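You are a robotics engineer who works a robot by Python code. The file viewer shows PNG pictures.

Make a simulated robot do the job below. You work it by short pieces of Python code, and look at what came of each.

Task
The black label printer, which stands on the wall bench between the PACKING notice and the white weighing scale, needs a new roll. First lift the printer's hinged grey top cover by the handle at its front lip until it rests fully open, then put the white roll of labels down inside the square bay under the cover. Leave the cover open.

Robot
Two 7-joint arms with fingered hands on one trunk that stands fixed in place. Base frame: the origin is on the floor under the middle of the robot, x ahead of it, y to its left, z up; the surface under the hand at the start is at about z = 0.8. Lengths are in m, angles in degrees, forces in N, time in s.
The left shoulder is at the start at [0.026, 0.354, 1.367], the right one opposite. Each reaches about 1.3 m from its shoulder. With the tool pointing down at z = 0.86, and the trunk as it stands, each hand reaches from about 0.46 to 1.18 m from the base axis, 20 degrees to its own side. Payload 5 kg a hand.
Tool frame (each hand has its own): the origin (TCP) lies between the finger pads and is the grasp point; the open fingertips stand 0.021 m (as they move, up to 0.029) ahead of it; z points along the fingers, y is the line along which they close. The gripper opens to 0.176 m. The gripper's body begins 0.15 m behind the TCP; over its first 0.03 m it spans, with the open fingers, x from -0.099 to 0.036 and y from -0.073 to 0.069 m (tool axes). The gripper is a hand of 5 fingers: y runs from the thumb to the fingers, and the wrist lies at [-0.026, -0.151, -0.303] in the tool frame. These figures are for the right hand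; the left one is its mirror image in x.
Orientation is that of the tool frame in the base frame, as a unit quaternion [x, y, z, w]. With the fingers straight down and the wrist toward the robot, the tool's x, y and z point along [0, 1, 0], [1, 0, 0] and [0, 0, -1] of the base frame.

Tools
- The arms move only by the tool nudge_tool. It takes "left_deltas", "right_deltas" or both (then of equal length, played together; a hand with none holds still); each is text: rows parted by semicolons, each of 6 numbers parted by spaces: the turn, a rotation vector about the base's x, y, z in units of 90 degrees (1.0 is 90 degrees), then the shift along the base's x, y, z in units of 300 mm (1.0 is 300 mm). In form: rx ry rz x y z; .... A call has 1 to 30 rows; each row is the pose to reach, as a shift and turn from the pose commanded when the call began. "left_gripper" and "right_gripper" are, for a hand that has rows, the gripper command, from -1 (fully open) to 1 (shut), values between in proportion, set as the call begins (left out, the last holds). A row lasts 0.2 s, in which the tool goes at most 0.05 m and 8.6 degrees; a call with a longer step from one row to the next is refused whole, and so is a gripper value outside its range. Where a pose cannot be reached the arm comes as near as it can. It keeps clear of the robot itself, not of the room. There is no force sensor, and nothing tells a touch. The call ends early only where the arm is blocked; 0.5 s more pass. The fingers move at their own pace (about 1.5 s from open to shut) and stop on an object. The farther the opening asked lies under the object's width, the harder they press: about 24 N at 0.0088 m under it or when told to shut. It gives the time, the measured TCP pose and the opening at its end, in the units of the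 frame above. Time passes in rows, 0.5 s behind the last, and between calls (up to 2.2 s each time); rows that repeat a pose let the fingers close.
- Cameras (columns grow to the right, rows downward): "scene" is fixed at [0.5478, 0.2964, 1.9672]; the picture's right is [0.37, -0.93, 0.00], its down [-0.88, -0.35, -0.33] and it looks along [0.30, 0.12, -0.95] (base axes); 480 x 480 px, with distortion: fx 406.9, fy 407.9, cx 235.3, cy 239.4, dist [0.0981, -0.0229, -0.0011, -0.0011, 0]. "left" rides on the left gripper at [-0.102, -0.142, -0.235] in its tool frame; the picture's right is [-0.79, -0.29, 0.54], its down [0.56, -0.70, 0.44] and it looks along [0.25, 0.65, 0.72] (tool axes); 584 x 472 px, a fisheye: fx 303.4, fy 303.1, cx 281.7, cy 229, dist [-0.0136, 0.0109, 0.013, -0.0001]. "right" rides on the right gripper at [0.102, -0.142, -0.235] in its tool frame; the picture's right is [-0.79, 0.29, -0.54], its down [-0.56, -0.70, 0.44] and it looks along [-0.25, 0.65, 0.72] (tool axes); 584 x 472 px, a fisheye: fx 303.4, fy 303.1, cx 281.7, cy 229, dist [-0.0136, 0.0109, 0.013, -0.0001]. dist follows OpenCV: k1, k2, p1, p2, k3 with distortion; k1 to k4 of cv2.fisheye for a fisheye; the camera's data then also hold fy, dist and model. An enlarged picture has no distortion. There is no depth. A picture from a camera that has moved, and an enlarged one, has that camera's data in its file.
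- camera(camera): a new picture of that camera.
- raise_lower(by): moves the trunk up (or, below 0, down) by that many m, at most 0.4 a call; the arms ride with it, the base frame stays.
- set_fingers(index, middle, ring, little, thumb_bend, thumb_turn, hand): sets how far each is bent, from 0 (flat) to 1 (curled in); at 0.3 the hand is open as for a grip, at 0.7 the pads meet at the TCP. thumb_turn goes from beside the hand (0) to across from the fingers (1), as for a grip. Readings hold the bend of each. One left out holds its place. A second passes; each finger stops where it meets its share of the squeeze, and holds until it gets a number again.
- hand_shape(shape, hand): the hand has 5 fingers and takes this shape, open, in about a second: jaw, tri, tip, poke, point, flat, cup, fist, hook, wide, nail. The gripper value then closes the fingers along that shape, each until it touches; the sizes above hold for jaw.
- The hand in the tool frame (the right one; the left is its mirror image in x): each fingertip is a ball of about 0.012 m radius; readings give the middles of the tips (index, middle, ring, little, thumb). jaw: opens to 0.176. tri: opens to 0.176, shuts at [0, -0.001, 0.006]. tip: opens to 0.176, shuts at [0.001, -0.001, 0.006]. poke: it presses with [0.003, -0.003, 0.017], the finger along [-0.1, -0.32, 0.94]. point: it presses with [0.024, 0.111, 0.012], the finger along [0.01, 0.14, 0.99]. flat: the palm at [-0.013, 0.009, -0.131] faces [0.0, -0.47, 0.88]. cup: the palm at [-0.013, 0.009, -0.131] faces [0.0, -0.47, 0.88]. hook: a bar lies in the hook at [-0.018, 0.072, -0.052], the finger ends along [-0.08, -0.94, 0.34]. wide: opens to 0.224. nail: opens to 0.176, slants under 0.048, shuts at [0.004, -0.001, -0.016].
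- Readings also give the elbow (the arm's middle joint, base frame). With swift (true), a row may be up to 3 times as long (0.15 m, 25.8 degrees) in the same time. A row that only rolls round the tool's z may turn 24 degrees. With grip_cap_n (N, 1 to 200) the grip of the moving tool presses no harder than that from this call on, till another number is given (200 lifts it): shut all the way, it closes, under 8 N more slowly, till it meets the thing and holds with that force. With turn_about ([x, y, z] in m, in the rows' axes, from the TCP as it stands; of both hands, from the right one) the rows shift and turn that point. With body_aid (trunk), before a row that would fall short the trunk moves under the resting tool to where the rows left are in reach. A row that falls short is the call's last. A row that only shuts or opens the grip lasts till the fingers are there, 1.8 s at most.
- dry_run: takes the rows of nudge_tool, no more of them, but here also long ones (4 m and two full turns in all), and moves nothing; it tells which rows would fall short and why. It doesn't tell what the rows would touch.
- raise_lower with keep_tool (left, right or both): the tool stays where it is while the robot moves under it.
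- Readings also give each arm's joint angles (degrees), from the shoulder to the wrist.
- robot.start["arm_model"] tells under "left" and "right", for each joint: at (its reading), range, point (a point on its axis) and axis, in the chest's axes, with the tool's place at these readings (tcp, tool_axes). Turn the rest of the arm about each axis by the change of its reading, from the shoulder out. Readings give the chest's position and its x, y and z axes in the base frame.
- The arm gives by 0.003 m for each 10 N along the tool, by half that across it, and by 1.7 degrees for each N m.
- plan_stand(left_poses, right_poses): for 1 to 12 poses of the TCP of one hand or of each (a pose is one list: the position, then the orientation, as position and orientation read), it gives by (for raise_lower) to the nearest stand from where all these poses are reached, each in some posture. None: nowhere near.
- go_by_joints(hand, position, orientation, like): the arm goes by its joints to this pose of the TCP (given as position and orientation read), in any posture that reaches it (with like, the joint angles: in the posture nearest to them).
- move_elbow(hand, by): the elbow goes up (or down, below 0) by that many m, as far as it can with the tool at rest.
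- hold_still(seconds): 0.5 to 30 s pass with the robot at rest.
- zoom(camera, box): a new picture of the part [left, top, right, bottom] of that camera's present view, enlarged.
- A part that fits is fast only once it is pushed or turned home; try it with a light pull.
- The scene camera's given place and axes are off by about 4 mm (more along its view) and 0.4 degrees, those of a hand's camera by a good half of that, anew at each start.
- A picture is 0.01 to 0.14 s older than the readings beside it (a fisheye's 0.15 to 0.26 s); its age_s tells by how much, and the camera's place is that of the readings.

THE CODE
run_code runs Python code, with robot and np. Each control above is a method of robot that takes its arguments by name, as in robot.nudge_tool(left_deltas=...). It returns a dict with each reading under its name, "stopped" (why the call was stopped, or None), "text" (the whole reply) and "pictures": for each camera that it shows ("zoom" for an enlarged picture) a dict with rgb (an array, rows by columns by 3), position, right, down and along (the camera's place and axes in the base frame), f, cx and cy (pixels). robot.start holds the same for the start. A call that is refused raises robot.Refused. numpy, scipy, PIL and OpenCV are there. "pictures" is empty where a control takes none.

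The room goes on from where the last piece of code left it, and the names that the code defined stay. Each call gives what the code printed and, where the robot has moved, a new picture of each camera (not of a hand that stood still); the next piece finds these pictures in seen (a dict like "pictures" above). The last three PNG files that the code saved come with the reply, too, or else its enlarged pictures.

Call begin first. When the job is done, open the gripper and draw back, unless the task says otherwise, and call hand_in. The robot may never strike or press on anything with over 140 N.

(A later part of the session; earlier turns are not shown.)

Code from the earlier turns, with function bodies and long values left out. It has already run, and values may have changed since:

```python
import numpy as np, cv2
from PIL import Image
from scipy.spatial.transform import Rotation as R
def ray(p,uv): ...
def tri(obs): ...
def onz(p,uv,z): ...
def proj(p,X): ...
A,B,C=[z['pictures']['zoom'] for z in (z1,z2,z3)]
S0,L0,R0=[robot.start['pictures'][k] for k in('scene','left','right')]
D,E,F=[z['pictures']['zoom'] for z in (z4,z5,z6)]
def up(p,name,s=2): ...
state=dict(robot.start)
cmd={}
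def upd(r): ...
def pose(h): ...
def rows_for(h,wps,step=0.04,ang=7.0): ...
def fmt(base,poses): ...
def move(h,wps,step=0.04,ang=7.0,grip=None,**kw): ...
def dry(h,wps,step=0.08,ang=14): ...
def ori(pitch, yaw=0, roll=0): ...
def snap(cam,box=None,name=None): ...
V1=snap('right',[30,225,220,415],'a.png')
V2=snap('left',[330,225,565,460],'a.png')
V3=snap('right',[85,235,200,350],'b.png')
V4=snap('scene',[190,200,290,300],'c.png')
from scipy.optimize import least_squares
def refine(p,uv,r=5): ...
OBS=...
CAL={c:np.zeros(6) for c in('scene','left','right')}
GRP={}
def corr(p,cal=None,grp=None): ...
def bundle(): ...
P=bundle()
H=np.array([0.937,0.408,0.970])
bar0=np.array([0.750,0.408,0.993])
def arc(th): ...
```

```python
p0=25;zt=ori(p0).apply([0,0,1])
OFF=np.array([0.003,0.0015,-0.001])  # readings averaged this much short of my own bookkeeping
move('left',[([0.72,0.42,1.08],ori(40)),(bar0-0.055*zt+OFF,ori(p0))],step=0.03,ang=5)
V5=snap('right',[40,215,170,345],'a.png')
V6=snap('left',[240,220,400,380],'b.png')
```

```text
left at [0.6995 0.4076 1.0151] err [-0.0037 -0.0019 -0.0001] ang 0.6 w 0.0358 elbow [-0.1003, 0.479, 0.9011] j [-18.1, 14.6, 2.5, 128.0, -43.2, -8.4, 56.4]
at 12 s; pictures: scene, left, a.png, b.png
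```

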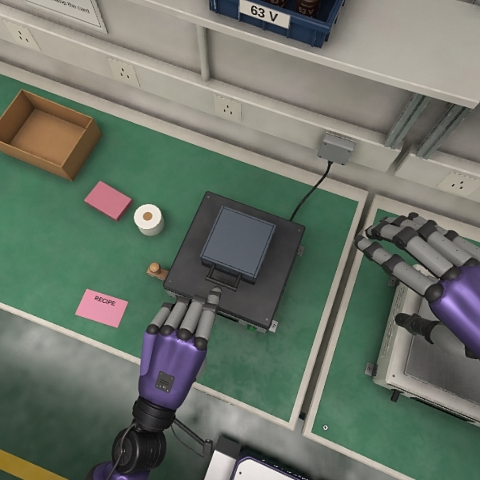

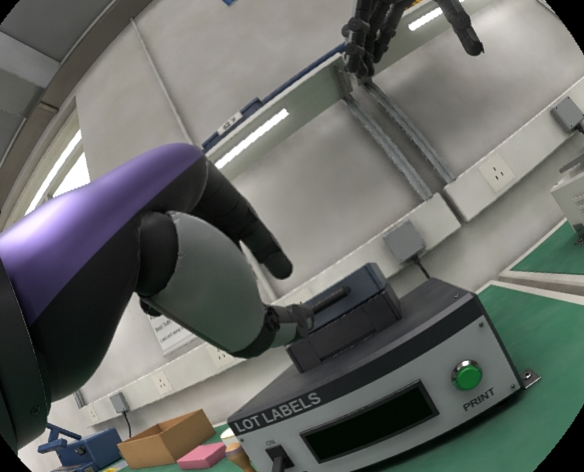

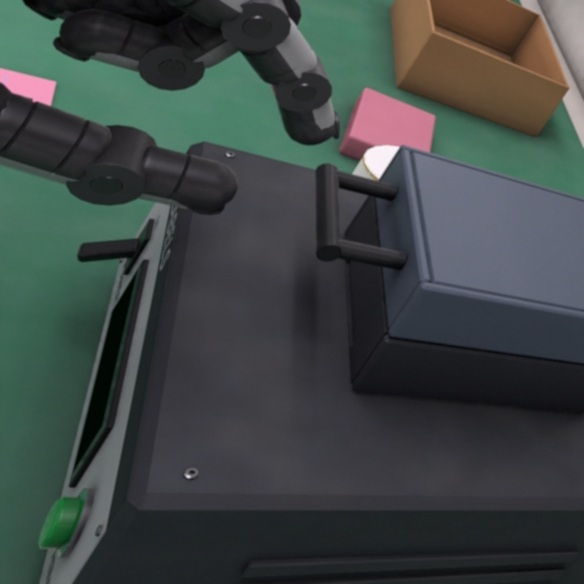

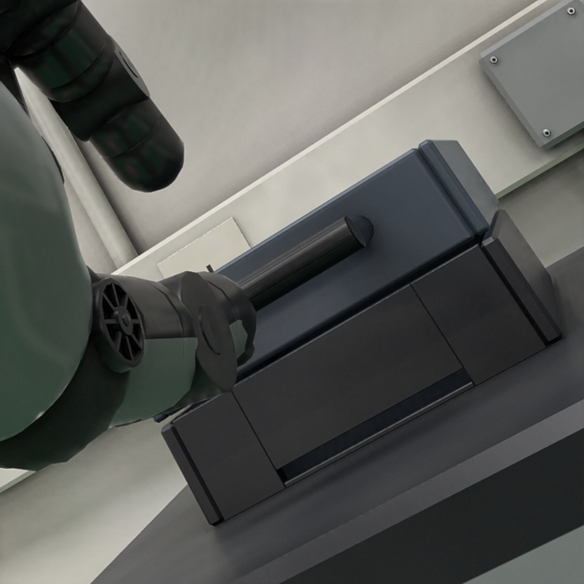

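```python
def tips(h='left'):
    p,r=pose(h);return p+r.apply(np.array(state[h+'_fingertips']))
def overlay(p,pts,name,rad=None):
    im=p['rgb'].copy();q=corr(p)
    for i,X in enumerate(pts):
        uv=proj(q,X);rr=3
        if rad and rad[i]:
            d=np.array(X)-q['position'];n=np.cross(d,q['down']);n/=np.linalg.norm(n)
            rr=int(np.linalg.norm(proj(q,np.array(X)+n*rad[i])-uv))
        cv2.circle(im,(int(round(uv[0])),int(round(uv[1]))),rr,(255,255,0),1)
    Image.fromarray(im).save(name)
t=tips();print(t)
V7=snap('scene',[185,250,265,330])
pp=[t[0],t[4],P['bar_r'],P['bar_l'],bar0,P['cov_fr'],P['bay_fr']];rad=[.012,.012,0,0,0,0,0]
overlay(V5,pp,'a.png',rad);overlay(V6,pp,'b.png',rad);overlay(V7,pp,'c.png',rad)
```

```text
[[0.7183 0.4073 1.0392]
 [0.6223 0.4221 1.0439]
 [0.6054 0.45   1.0435]
 [0.5952 0.4714 1.048 ]
 [0.6912 0.4072 0.9846]]
at 12 s; pictures: a.png, b.png, c.png
```

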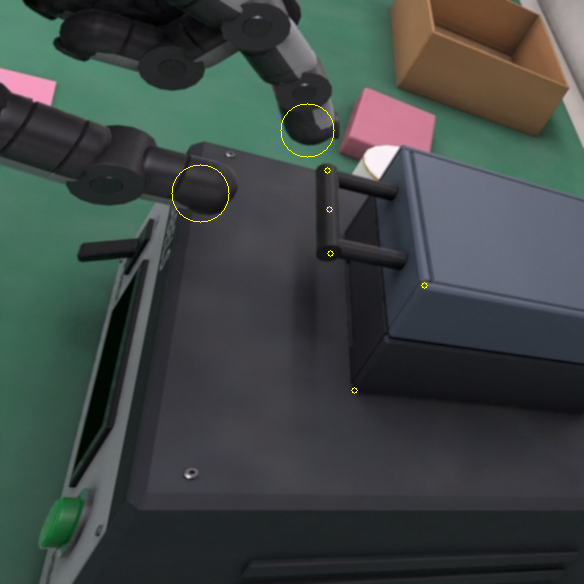

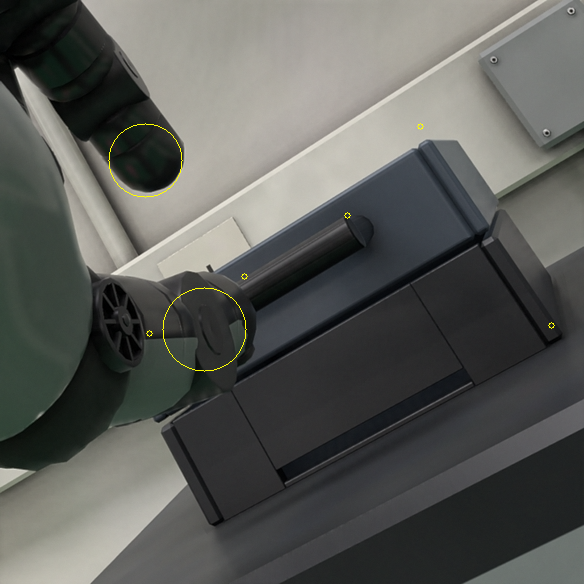

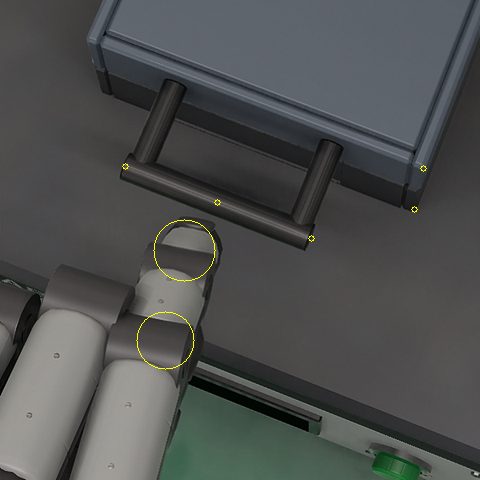

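```python
V6['grp']='l2';V5['grp']='r2'
OBS['bar_r']+= [(V6,(359,232)),(V5,(328,253))]
OBS['cov_fr']+= [(V6,(428,141)),(V5,(423,284))]
OBS['bay_fr']+= [(V6,(561,338)),(V5,(355,390))]
OBS['seam_fr']+= [(V6,(490,237)),(V5,(388,335))]
OBS['screw_fr']+= [(V5,(191,473))]
OBS['screw_fl']+= [(V5,(230,155))]
OBS['bay_fl']=[(V6,(212,526)),(F,(213,521)),(V4,(57,313))]
P=bundle()
```

```text
scene [0.3884 0.1919 0.0972] [ 0.0017 -0.0016 -0.0016]
left [-0.0464  0.1583  0.0374] [0.0007 0.0005 0.0018]
right [ 0.1219 -0.081   0.0033] [-0.0004 -0.0004 -0.0003]
l0 [ 0.0069  0.1018 -0.0249] [-0.0004  0.0004 -0.0002]
l1 [-0.0416  0.0437  0.0134] [ 0.0001 -0.0002 -0.0017]
l2 [ 0.0286 -0.0932 -0.0166] [-0.0002 -0.0002  0.0019]
r0 [ 0.0572 -0.0495  0.0325] [0.0005 0.0001 0.0005]
r1 [-0.0239 -0.0217  0.032 ] [-0.0004  0.0005 -0.0004]
r2 [-0.0113  0.0207 -0.0413] [ 0.0002 -0.0006 -0.0003]
screw_bl [0.9793 0.5434 0.9293] [0.4 0.4 1.2 0.7]
screw_br [0.9805 0.2746 0.9271] [0.5 0.4 0.3 0.3 0.3 0.3 0.1]
screw_fr [0.7217 0.2744 0.9248] [0.3 0.9 0.3 0.6 0.4 0.2]
screw_fl [0.722  0.5443 0.9257] [0.6 0.7 0.6 0.4 0.4]
cov_bl [0.9412 0.4816 1.0039] [0.5 0.3 1.  0.7]
cov_br [0.9394 0.336  1.0056] [0.5 0.7 0.7 0.7]
cov_fr [0.7917 0.3351 1.0051] [0.8 0.3 0.4 0.2 0.3 0.4]
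cov_fl [0.7917 0.4812 1.0042] [1.6 1.4 1.  1. ]
bar_r [0.7513 0.3676 0.9898] [0.7 0.3 0.4 0.6 0.3]
bar_l [0.7511 0.4499 0.9906] [0.1 0.4 0.5]
seam_fr [0.7919 0.3355 0.9664] [0.5 0.7 1.4 0.7 0.7]
seam_br [0.9381 0.334  0.9685] [0.4 0.4]
bay_fr [0.7929 0.3354 0.9261] [0.8 0.4 0.4 1.1 0.4 0.6]
roll [0.8868 0.7007 0.8589] [1.1 0.2 0.7 0.3]
foot_fr [0.7325 0.248  0.8026] [0.2 0.3 0.2]
foot_br [0.9739 0.2483 0.8015] [0.3 0.5 0.2]
card_tr [0.6461 0.6607 0.7991] [2.8 1.7 1.1 0.5]
card_br [0.5703 0.6531 0.8011] [0.7 1.  1.5 0.2]
card_bl [0.5613 0.7784 0.8026] [0.4 0.8 0.7 0.4]
card_tl [0.6351 0.7833 0.8046] [0.8 1.3 0.8 0.6]
bay_fl [0.7921 0.4825 0.9264] [0.3 1.  0.9]
at 12 s; pictures: none, as the robot has not moved
```

```python
H=np.array([0.939,0.4087,0.967]);bar0=np.array([0.7512,0.4087,0.990])
OFF=np.array([0.0035,0.002,-0.001])
move('left',[(bar0+0.001*zt+OFF,ori(p0))],step=0.012,ang=5)
V5b=snap('right',[55,220,155,320],'a.png')
V6b=snap('left',[240,220,400,380],'b.png')
```

```text
left at [0.7529 0.4089 0.989 ] err [-0.0027 -0.0018  0.0004] ang 0.3 w 0.0358 elbow [-0.0506, 0.4769, 0.8872] j [-11.9, 14.0, 1.1, 120.6, -45.8, -7.5, 58.6]
at 13 s; pictures: scene, left, a.png, b.png
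```

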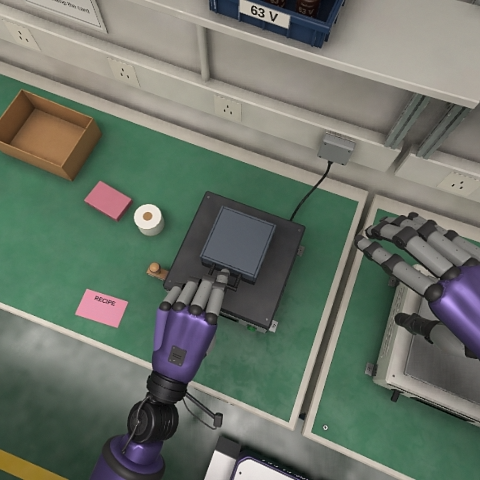

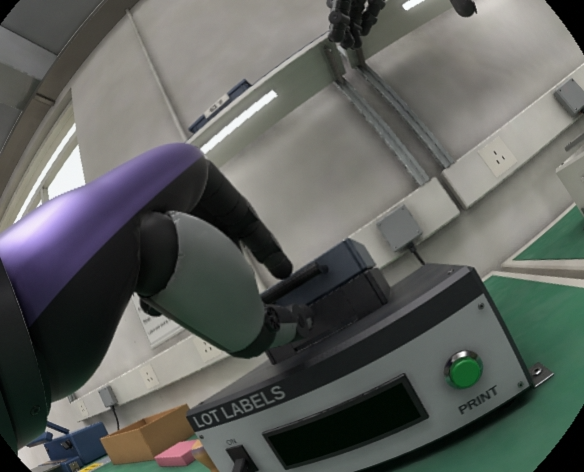

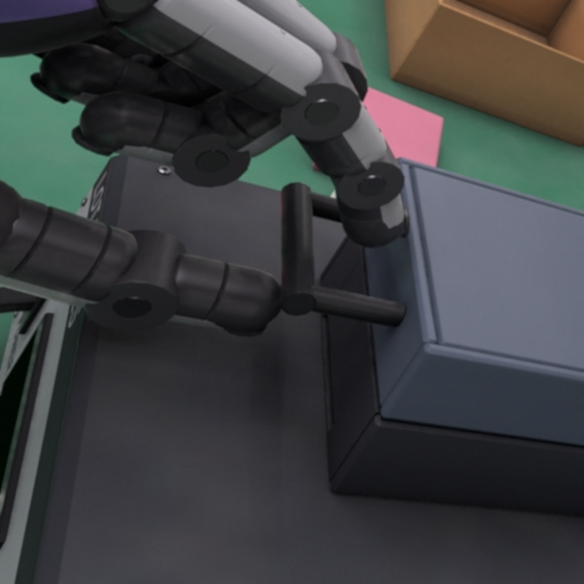

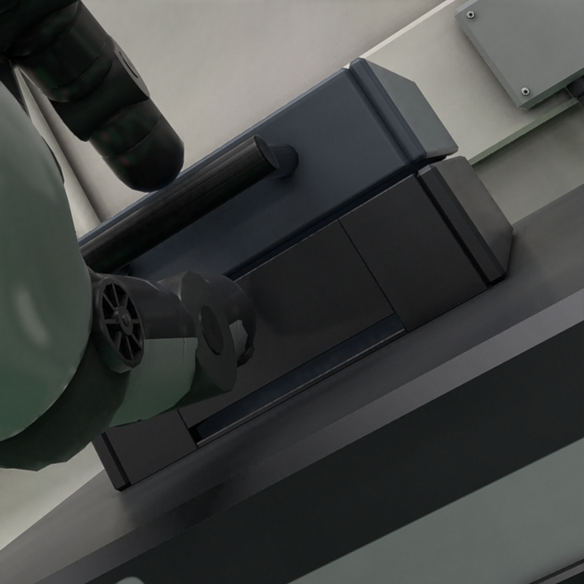

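```python
g0=bar0-0.001*zt+OFF
r=move('left',[(g0,ori(p0))]*6,grip=1.0,grip_cap_n=12)
print(state['left_fingertips'],state['left_bend'])
V5b=snap('right',[55,220,155,320],'a.png')
V6b=snap('left',[240,220,400,380],'b.png')
```

```text
left at [0.7513 0.4097 0.9896] err [-0.0025 -0.001   0.0002] ang 0.3 w 0.0037 elbow [-0.0492, 0.4746, 0.8862] j [-12.1, 14.0, 1.1, 120.8, -45.7, -7.5, 58.6]
[[-0.0023, 0.0133, 0.007], [0.0156, -0.0071, -0.0874], [0.043, -0.0138, -0.1011], [0.0628, -0.0148, -0.1126], [0.0001, -0.0158, 0.0046]] [0.68, 0.95, 0.97, 0.98, 0.68, 1.0]
at 15 s; pictures: scene, left, a.png, b.png
```

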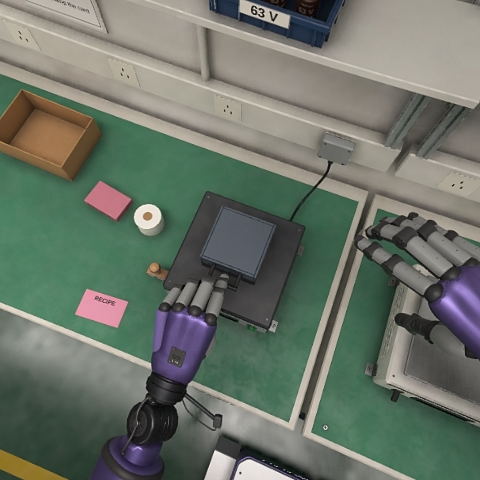

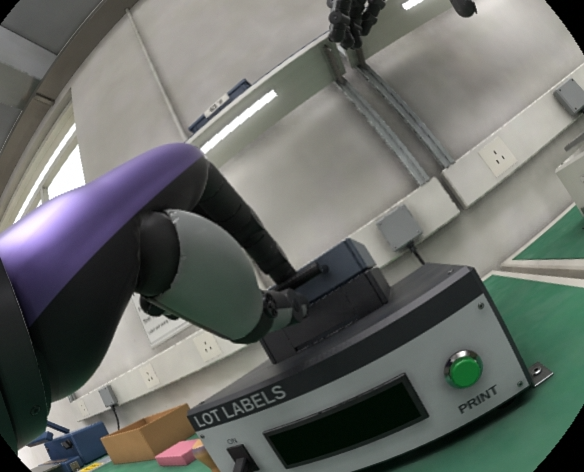

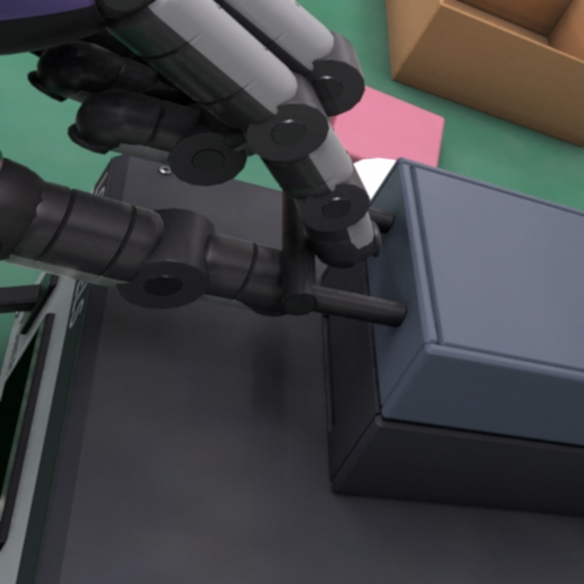

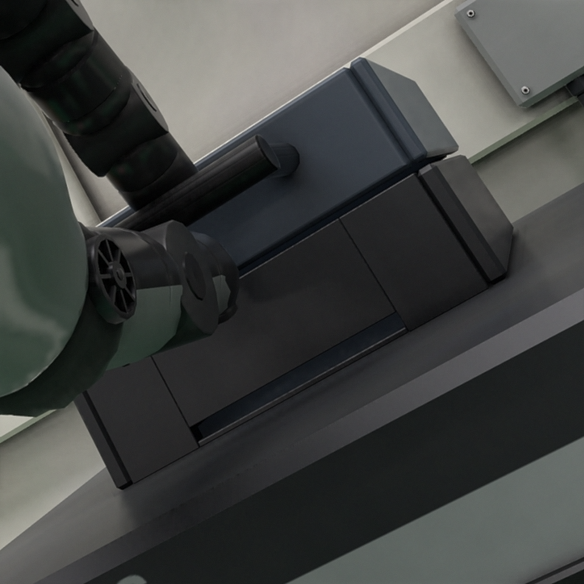

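```python
K=0.68
def hp(th):
    o=ori(p0+K*th);return (arc(th)-0.001*o.apply([0,0,1])+OFF,o)
move('left',[hp(t) for t in np.arange(2,20.1,2)])
print(state['left_fingertips'])
V8=snap('right',[70,200,210,340],'a.png')
V9=snap('left',[240,220,400,380],'b.png')
```

```text
left at [0.7718 0.4089 1.0513] err [-0.0013 -0.0018 -0.0012] ang 0.3 w 0.004 elbow [0.0549, 0.6685, 0.9778] j [0.4, 39.9, -12.1, 130.5, -18.3, -42.1, 53.4]
[[-0.0016, 0.0126, 0.0075], [0.0148, -0.0042, -0.1024], [0.0427, -0.008, -0.1143], [0.0653, -0.0099, -0.1231], [-0.0002, -0.0176, 0.0049]]
at 18 s; pictures: scene, left, a.png, b.png
```

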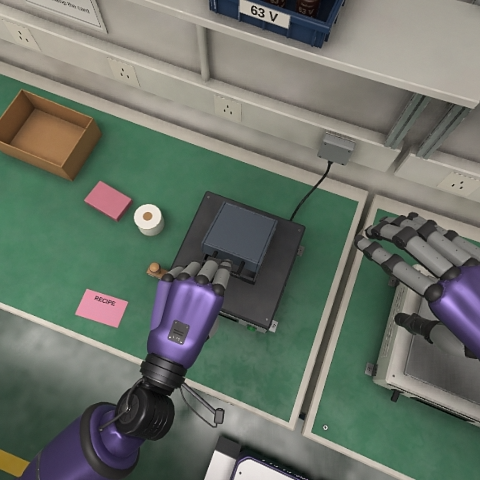

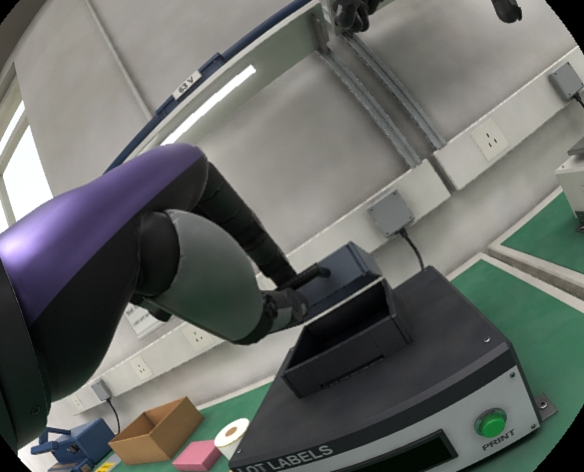

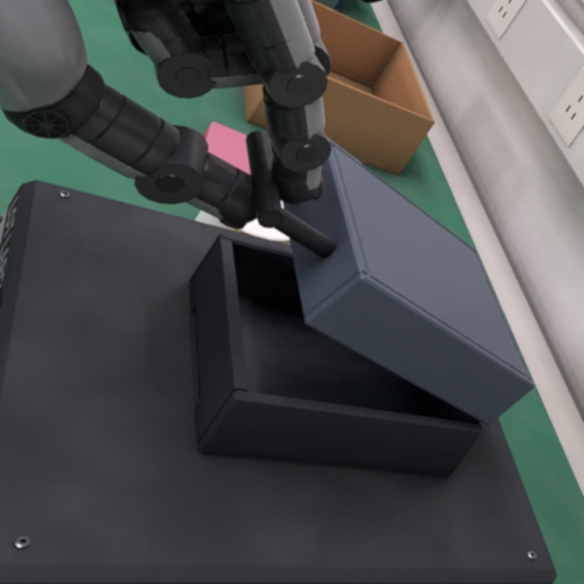

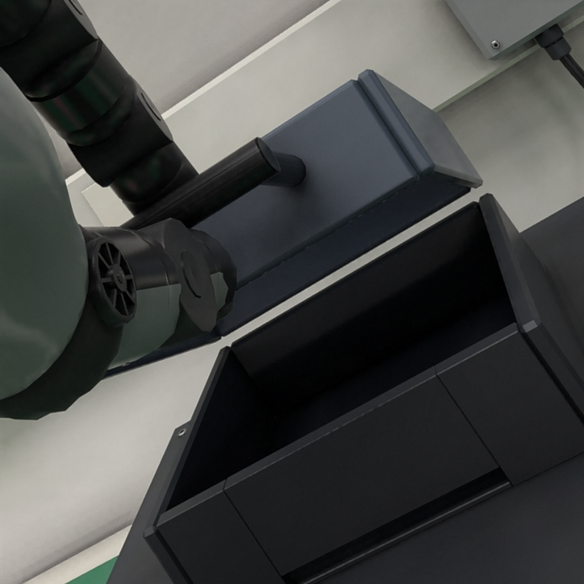

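```python
def ony(p,uv,y):
    o,d=ray(corr(p),uv);return o+d*(y-o[1])/d[1]
V8['grp']='r2'
print('check',[ (proj(corr(V8),P[k]),k) for k in('screw_fr','screw_br','screw_fl','bay_fr')])
c0=[ony(V3,(248,253),.3355),ony(V3,(540,306),.3355),ony(V3,(203,320),.3355),ony(V3,(503,361),.3355),ony(V3,(124,211),.3676)]
c1=[ony(V8,(363,276),.3355),ony(V8,(534,381),.3355),ony(V8,(307,322),.3355),ony(V8,(488,423),.3355),ony(V8,(268,217),.3676)]
print(np.array(c0));print(np.array(c1))
def fith(c0,c1):
    a=np.array(c0)[:,[0,2]];b=np.array(c1)[:,[0,2]]
    def f(x):
        t=np.radians(x[2]);M=np.array([[np.cos(t),np.sin(t)],[-np.sin(t),np.cos(t)]])
        return ((a-x[:2])@M.T+x[:2]-b).ravel()
    s=least_squares(f,[0.94,0.97,30]);return s.x,s.fun
print(fith(c0,c1))
```

```text
check [(array([ 20.8586, 541.7854]), 'screw_fr'), (array([530.9809, 552.7398]), 'screw_br'), (array([ 64.3588, 193.4735]), 'screw_fl'), (array([199.6699, 449.8985]), 'bay_fr')]
[[0.7917 0.3355 1.005 ]
 [0.9382 0.3355 1.0065]
 [0.792  0.3355 0.9672]
 [0.9401 0.3355 0.9687]
 [0.7514 0.3676 0.9902]]
[[0.8133 0.3355 1.0511]
 [0.9511 0.3355 1.0072]
 [0.802  0.3355 1.0166]
 [0.9409 0.3355 0.9698]
 [0.7681 0.3676 1.051 ]]
(array([ 0.9453,  0.9655, 18.6219]), array([-0.0009,  0.0008,  0.0006, -0.0006, -0.0015, -0.0005,  0.0004,
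        0.0004,  0.0014, -0.0002]))
at 18 s; pictures: none, as the robot has not moved
```

```python
H=np.array([0.9445,0.4087,0.967])
move('left',[hp(t) for t in np.arange(22,50.1,2)])
print(state['left_fingertips'])
V10=snap('right',[85,180,225,340],'a.png');V10['grp']='r2'
V11=snap('left',[240,220,400,380],'b.png')
```

```text
left at [0.8385 0.4077 1.1279] err [-0.0024 -0.003  -0.0018] ang 0.3 w 0.004 elbow [0.2403, 0.7056, 1.0817] j [33.2, 46.1, -22.1, 123.9, 19.4, -70.6, 40.7]
[[-0.0016, 0.0126, 0.0075], [0.0148, -0.0042, -0.1024], [0.0427, -0.008, -0.1143], [0.0653, -0.0097, -0.1245], [-0.0004, -0.0164, 0.0041]]
at 21 s; pictures: scene, left, a.png, b.png
```

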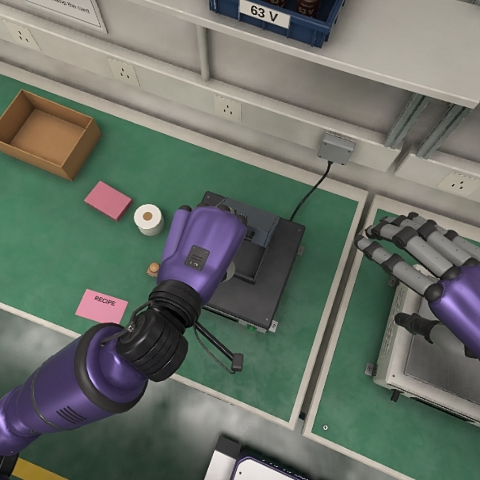

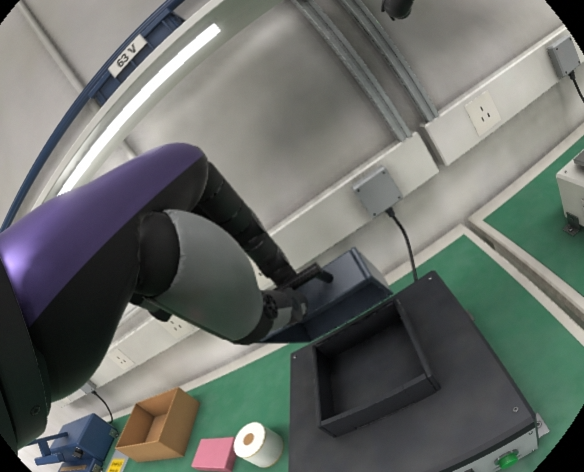

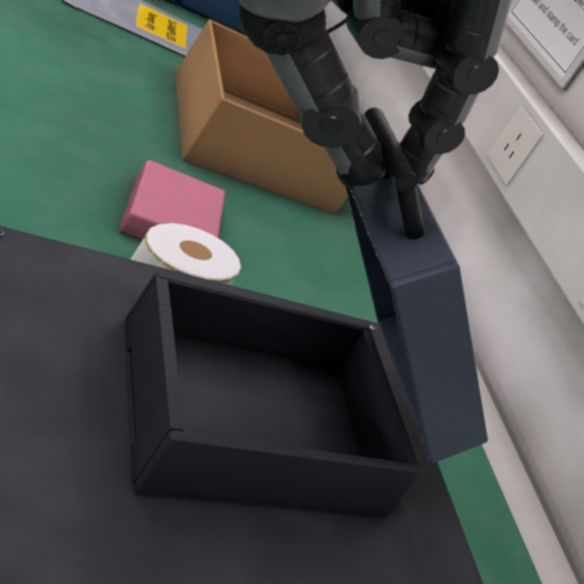

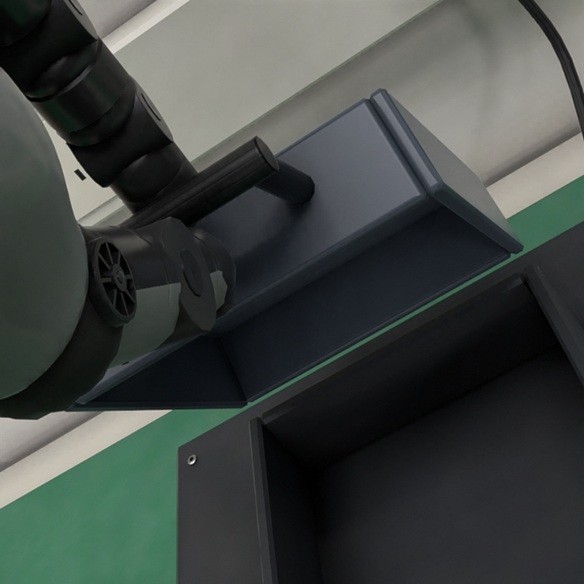

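```python
c2=[ony(V10,(457,263),.3355),ony(V10,(487,441),.3355),ony(V10,(391,285),.3355),ony(V10,(434,462),.3355),ony(V10,(407,181),.3676)]
x,f=fith(c0,c2);print(x,f)
if abs(x[0]-0.9445)<0.005 and abs(x[1]-0.967)<0.005:
    H=np.array([(x[0]+0.9445)/2,0.4087,(x[1]+0.967)/2])
    move('left',[hp(t) for t in np.arange(52,86.1,2)])
    print(state['left_fingertips'])
    V12=snap('right',[110,180,270,340],'a.png');V12['grp']='r2'
    V13=snap('left',[240,220,400,380],'b.png')
```

```text
[ 0.9447  0.9676 49.439 ] [ 0.0017 -0.0003  0.0002  0.0025 -0.0006 -0.0003 -0.0016 -0.001   0.0004
 -0.001 ]
left at [0.9546 0.4092 1.1576] err [-0.0026 -0.0015 -0.0042] ang 0.6 w 0.003 elbow [0.4153, 0.6102, 1.185] j [62.5, 32.8, -30.6, 89.4, 36.8, -89.0, 24.5]
[[-0.0024, 0.0114, 0.007], [0.015, -0.0048, -0.103], [0.0435, -0.0082, -0.1134], [0.0653, -0.0097, -0.1245], [-0.0006, -0.017, 0.0045]]
at 25 s; pictures: scene, left, a.png, b.png
```

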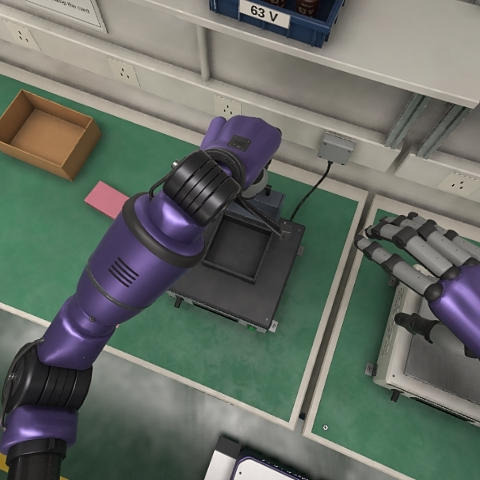

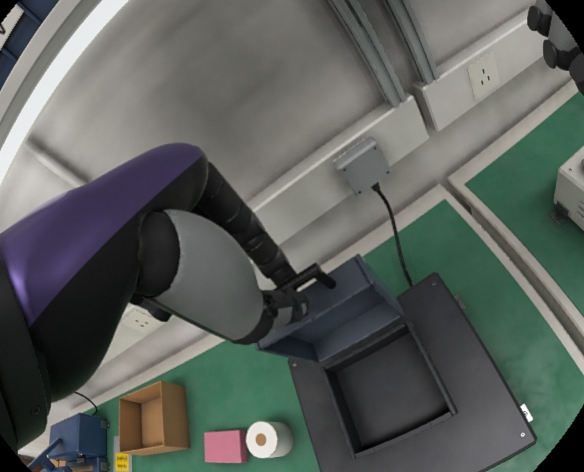

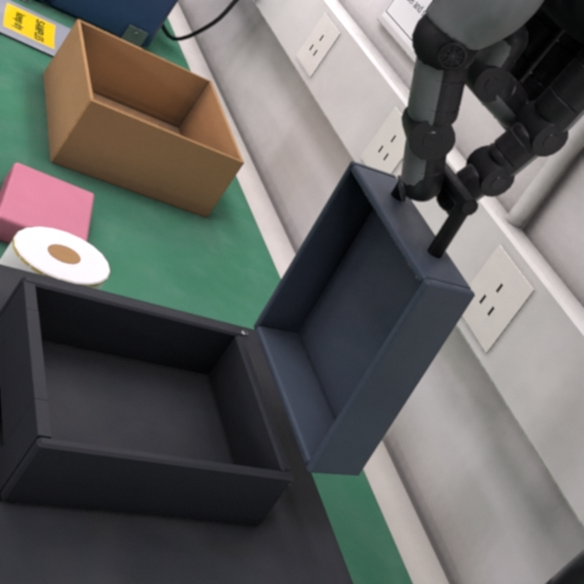

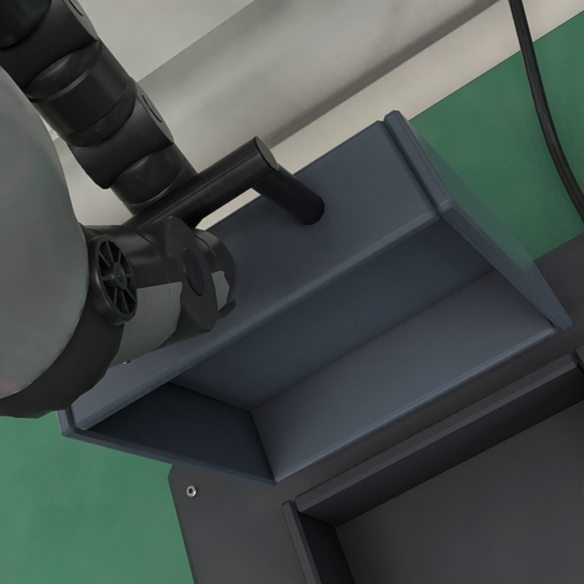

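```python
def hp2(th):
    o=ori(min(p0+K*th,86));return (arc(th)-0.001*o.apply([0,0,1])+OFF+np.array([0,0,0.002]),o)
move('left',[hp2(t) for t in np.arange(87,92.1,1)])
print(state['left_fingertips'])
Va=snap('left',[240,220,400,380],'a.png')
move('left',[hp2(92)]*4,grip=0.76)
print(state['left_fingertips'])
Vb=snap('left',[240,220,400,380],'b.png')
Vc=snap('right',[150,200,280,330],'c.png')
```

```text
left at [0.9749 0.4094 1.1579] err [-0.0026 -0.0013 -0.0039] ang 0.3 w 0.0021 elbow [0.4369, 0.5927, 1.2037] j [65.3, 30.8, -31.4, 83.5, 36.9, -89.1, 22.6]
[[-0.0024, 0.0114, 0.007], [0.015, -0.0048, -0.103], [0.0435, -0.0082, -0.1134], [0.0653, -0.0097, -0.1245], [-0.0015, -0.018, 0.0052]]
left at [0.9757 0.408  1.1609] err [-0.0018 -0.0027 -0.0009] ang 0.3 w 0.021 elbow [0.4384, 0.594, 1.2013] j [65.5, 30.7, -31.4, 83.3, 36.9, -89.0, 22.6]
[[-0.0014, 0.0231, 0.0074], [0.0151, -0.0075, -0.0828], [0.0428, -0.0122, -0.0977], [0.0637, -0.014, -0.1083], [-0.0002, -0.0241, 0.0047]]
at 29 s; pictures: scene, left, a.png, b.png, c.png
```

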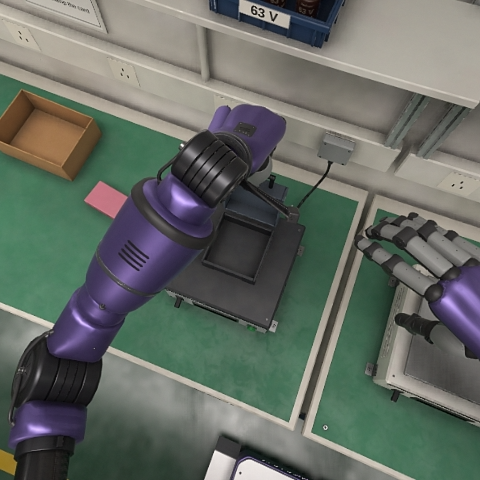

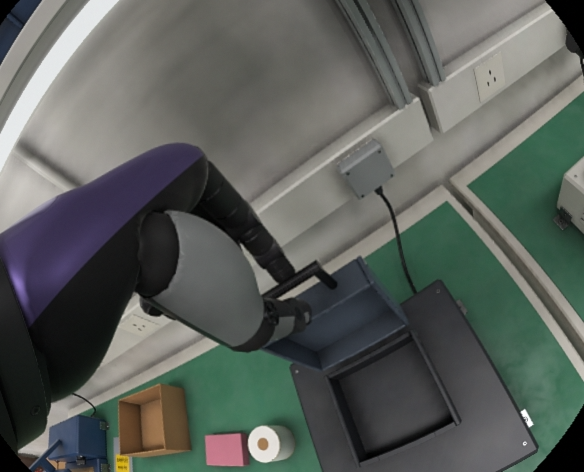

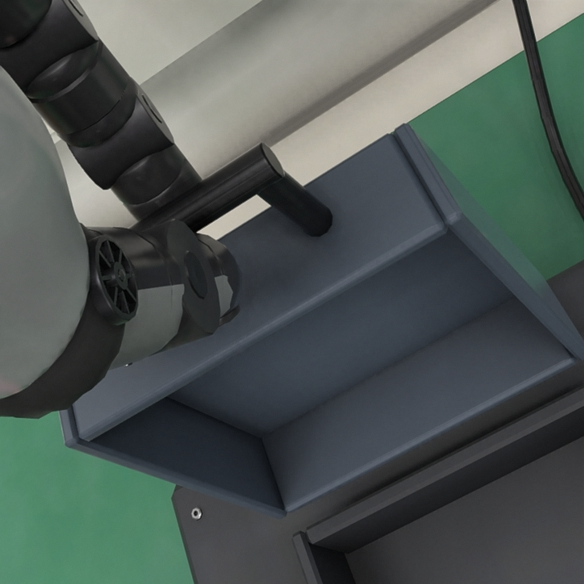

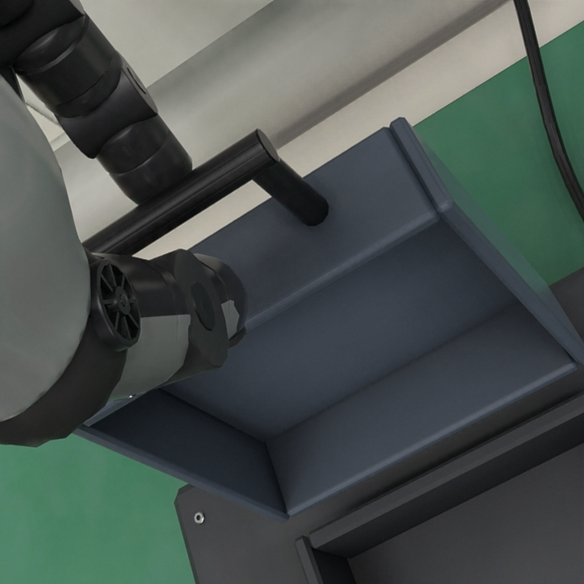

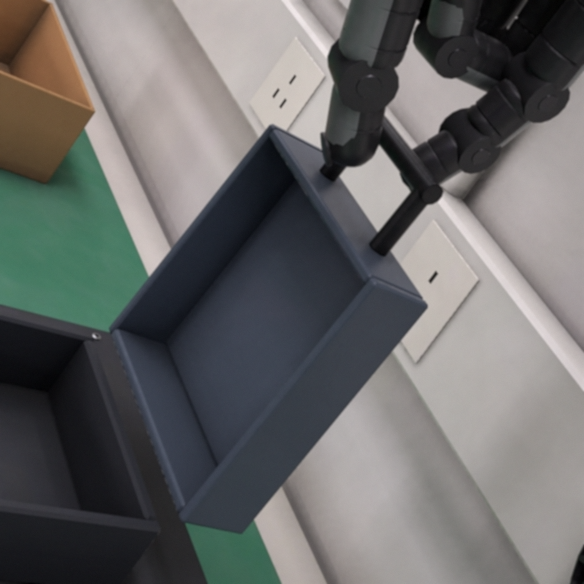

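```python
def hp2(th):
    o=ori(min(p0+K*th,86));return (arc(th)+OFF,o)
ims=[]
for th in (95,98,101):
    move('left',[hp2(t) for t in np.arange(th-2,th+.1,1)])
    print(th,state['left_fingertips'][0],state['left_fingertips'][4])
    ims.append(snap('left',[255,235,355,335])['rgb'])
Image.fromarray(np.hstack(ims)).save('a.png')
Vc=snap('right',[150,200,280,330],'c.png')
```

```text
left at [0.9847 0.4067 1.1561] err [-0.0029 -0.004  -0.0009] ang 0.3 w 0.021 elbow [0.4399, 0.5866, 1.2058] j [65.9, 29.9, -31.7, 81.2, 36.7, -88.1, 21.8]
95 [-0.0014, 0.0231, 0.0074] [-0.0002, -0.0241, 0.0047]
left at [0.9938 0.4099 1.1535] err [-0.0037 -0.0008 -0.0012] ang 0.2 w 0.0211 elbow [0.4416, 0.5804, 1.2095] j [66.4, 29.4, -31.9, 79.5, 36.3, -87.0, 21.2]
98 [-0.0008, 0.0242, 0.0071] [-0.0002, -0.0241, 0.0047]
left at [1.0043 0.4093 1.1511] err [-0.003  -0.0014 -0.0007] ang 0.2 w 0.021 elbow [0.4472, 0.5781, 1.2101] j [66.9, 28.7, -32.1, 77.6, 36.0, -86.1, 20.5]
101 [-0.0014, 0.0223, 0.0065] [-0.0002, -0.0241, 0.0047]
at 32 s; pictures: scene, left, a.png, c.png
```

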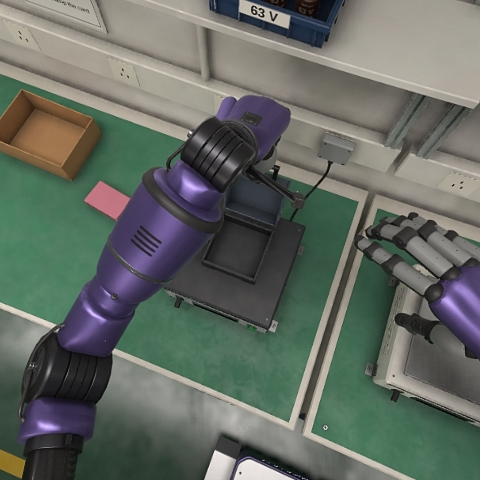

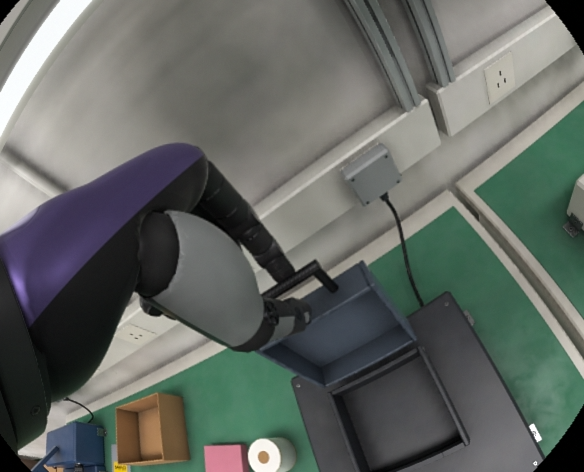

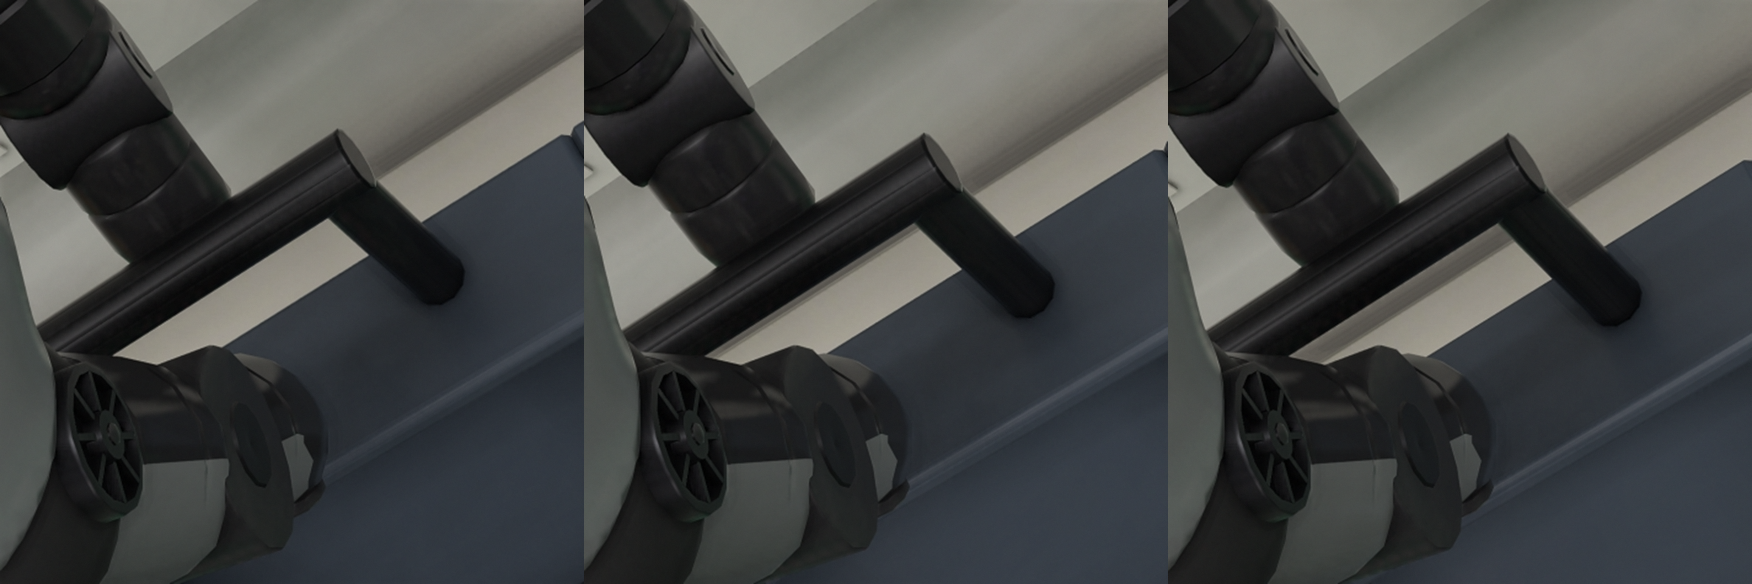

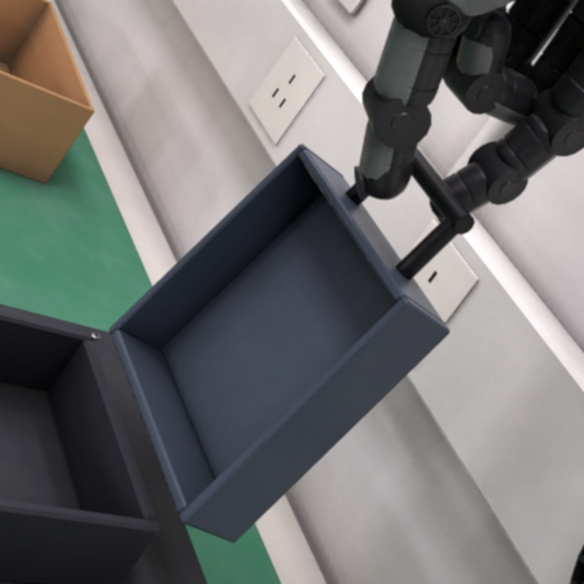

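```python
ref=ims[-1];tpl=ref[125:200,290:385]
ims=[]
for th in range(103,118,2):
    move('left',[hp2(th-1),hp2(th),hp2(th)])
    im=snap('left',[255,235,355,335])['rgb'];ims.append(im)
    m=cv2.matchTemplate(im,tpl,cv2.TM_CCOEFF_NORMED);_,mx,_,loc=cv2.minMaxLoc(m)
    d=np.array(loc)-[290,125];print(th,d,round(mx,2))
    if np.linalg.norm(d)>18 or mx<0.7: break
Image.fromarray(np.hstack(ims[-3:])).save('a.png')
Vc=snap('right',[150,200,280,330],'c.png')
```

```text
left at [1.0101 0.4082 1.1497] err [-0.0037 -0.0025  0.0001] ang 0.2 w 0.0231 elbow [0.4471, 0.5739, 1.2097] j [67.2, 28.3, -32.3, 76.5, 35.8, -85.4, 20.2]
103 [-3  0] 1.0
left at [1.0161 0.4093 1.1458] err [-0.004  -0.0014 -0.0014] ang 0.2 w 0.0204 elbow [0.4514, 0.5701, 1.2124] j [67.7, 27.7, -32.4, 74.7, 35.8, -84.8, 19.5]
105 [4 2] 1.0
left at [1.0234 0.4082 1.1439] err [-0.003  -0.0025 -0.0007] ang 0.2 w 0.0224 elbow [0.4508, 0.5674, 1.2156] j [68.1, 27.7, -33.4, 73.6, 36.0, -83.6, 19.6]
107 [0 0] 0.99
left at [1.0311 0.4099 1.1414] err [-0.0015 -0.0008 -0.0004] ang 0.3 w 0.0225 elbow [0.4581, 0.5616, 1.2192] j [68.6, 27.2, -33.5, 72.0, 36.0, -83.0, 19.1]
109 [1 1] 0.99
left at [1.0356 0.4092 1.1383] err [-0.003  -0.0015 -0.0004] ang 0.1 w 0.0225 elbow [0.4563, 0.5609, 1.2236] j [68.8, 26.8, -33.7, 70.8, 35.8, -82.1, 18.7]
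111 [ 8 30] 0.99
at 36 s; pictures: scene, left, a.png, c.png
```

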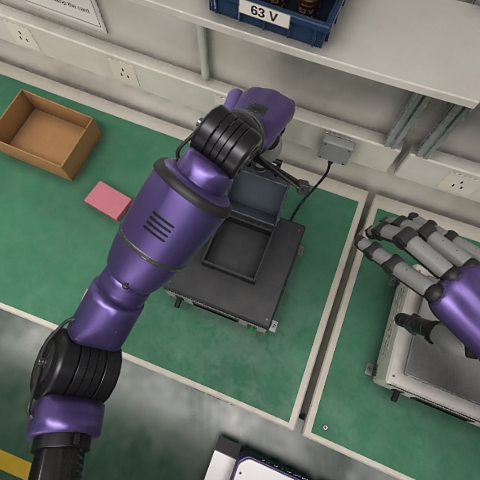

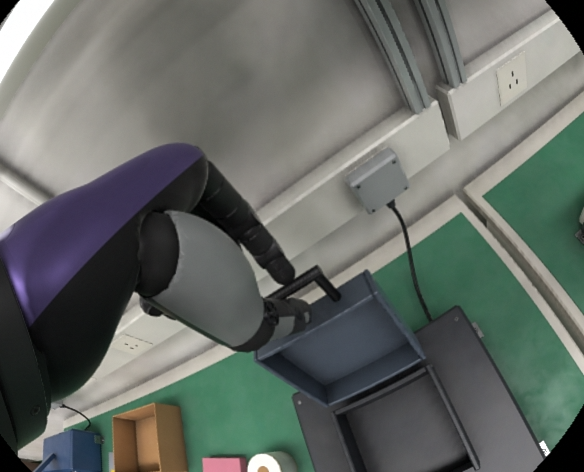

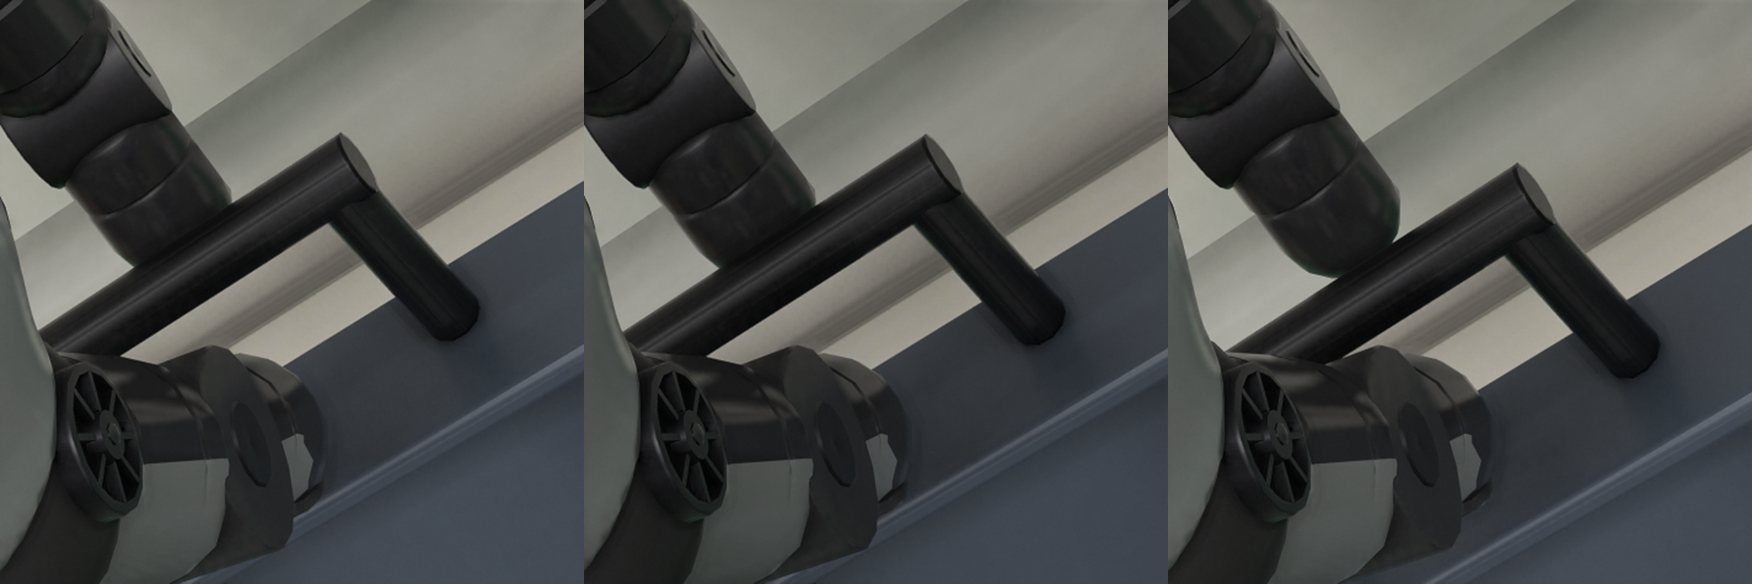

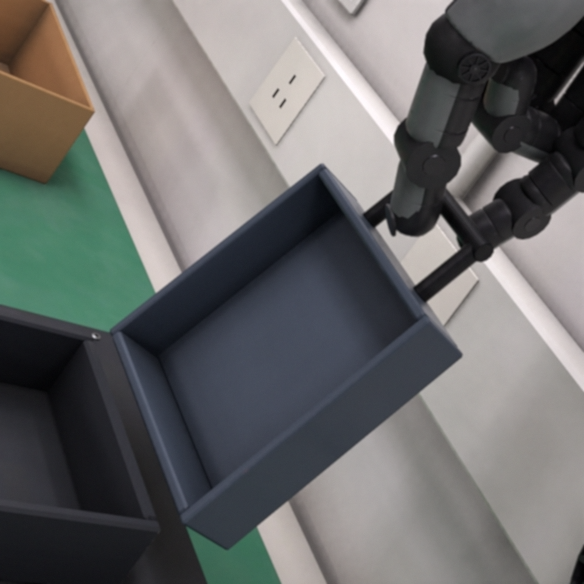

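```python
pc,oc=hp2(110)
move('left',[(pc,oc)]*3,grip=0.66)
move('left',[(pc+[0,0,0.02],ori(82)),(pc+[-0.004,0,0.042],ori(76))],step=0.008,ang=3)
Vb=snap('left',[240,220,400,380],'b.png')
Vc=snap('right',[150,200,280,330],'c.png')
```

```text
left at [1.0342 0.4098 1.14  ] err [-0.0014 -0.0009 -0.0003] ang 0.2 w 0.0301 elbow [0.4574, 0.5605, 1.2194] j [68.5, 27.1, -33.5, 71.7, 35.7, -82.4, 18.9]
left at [1.0284 0.4083 1.1814] err [-0.0032 -0.0024 -0.0009] ang 0.3 w 0.0301 elbow [0.4301, 0.5918, 1.1956] j [64.6, 30.4, -31.6, 82.7, 32.3, -78.4, 22.8]
at 39 s; pictures: scene, left, b.png, c.png
```

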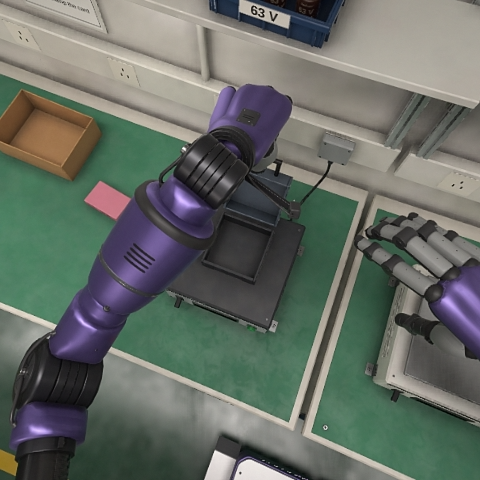

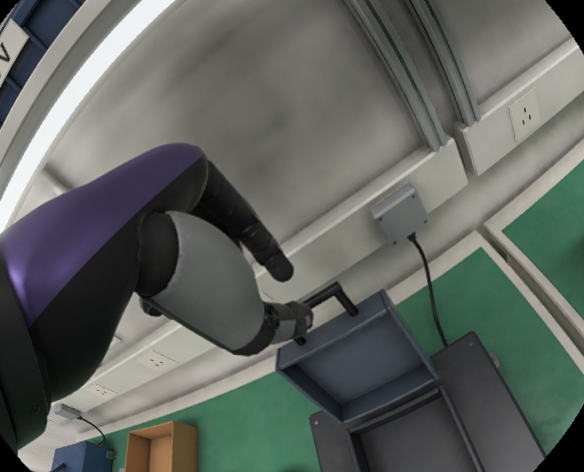

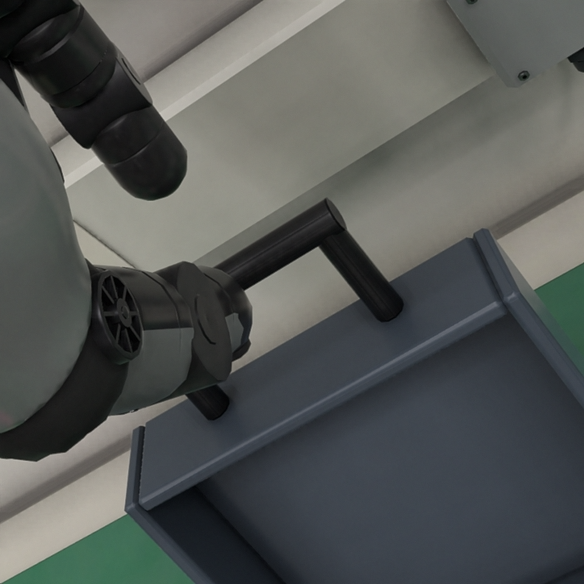

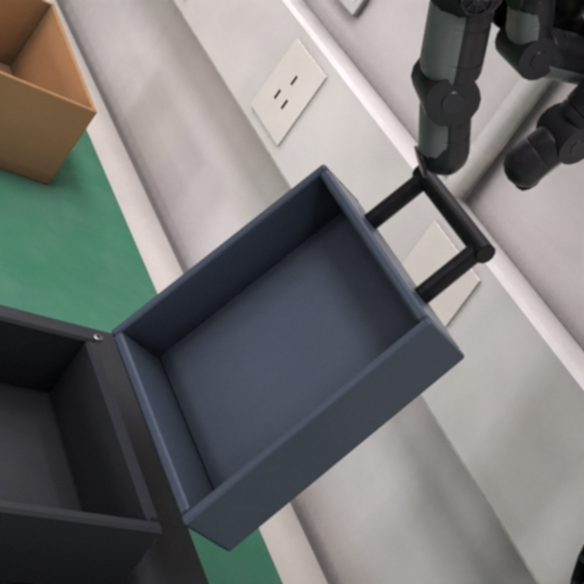

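```python
move('left',[([0.92,0.42,1.19],ori(76)),([0.85,0.62,1.13],ori(85)),([0.87,0.70,1.03],ori(90))],step=0.03,ang=4)
r=upd(robot.hand_shape(shape='tri',hand='left'));print(state['left_fingertips'],state['left_width'])
move('left',[cmd['left']]*3,grip=-0.25)
print(state['left_fingertips'],state['left_bend'])
```

```text
left at [0.8663 0.6982 1.0288] err [-0.0037 -0.0018 -0.0012] ang 0.8 w 0.0298 elbow [0.2697, 0.7426, 1.1663] j [45.8, 52.6, -19.3, 82.8, 54.1, -77.1, 5.6]
[[-0.0138, 0.0946, 0.0072], [0.016, 0.0892, 0.0075], [0.0428, -0.0122, -0.0977], [0.0637, -0.014, -0.1083], [0.0003, -0.1016, 0.0044]] 0.1649
left at [0.8666 0.6982 1.0293] err [-0.0034 -0.0018 -0.0007] ang 0.3 w 0.111 elbow [0.2697, 0.7424, 1.1671] j [45.7, 52.7, -19.3, 83.3, 53.6, -76.9, 6.0]
[[-0.0149, 0.0669, 0.0063], [0.0155, 0.0665, 0.0074], [0.0432, -0.0126, -0.0972], [0.0637, -0.014, -0.1083], [0.0006, -0.0693, 0.006]] [0.45, 0.45, 0.95, 0.96, 0.45, 0.99]
at 45 s; pictures: scene, left
```

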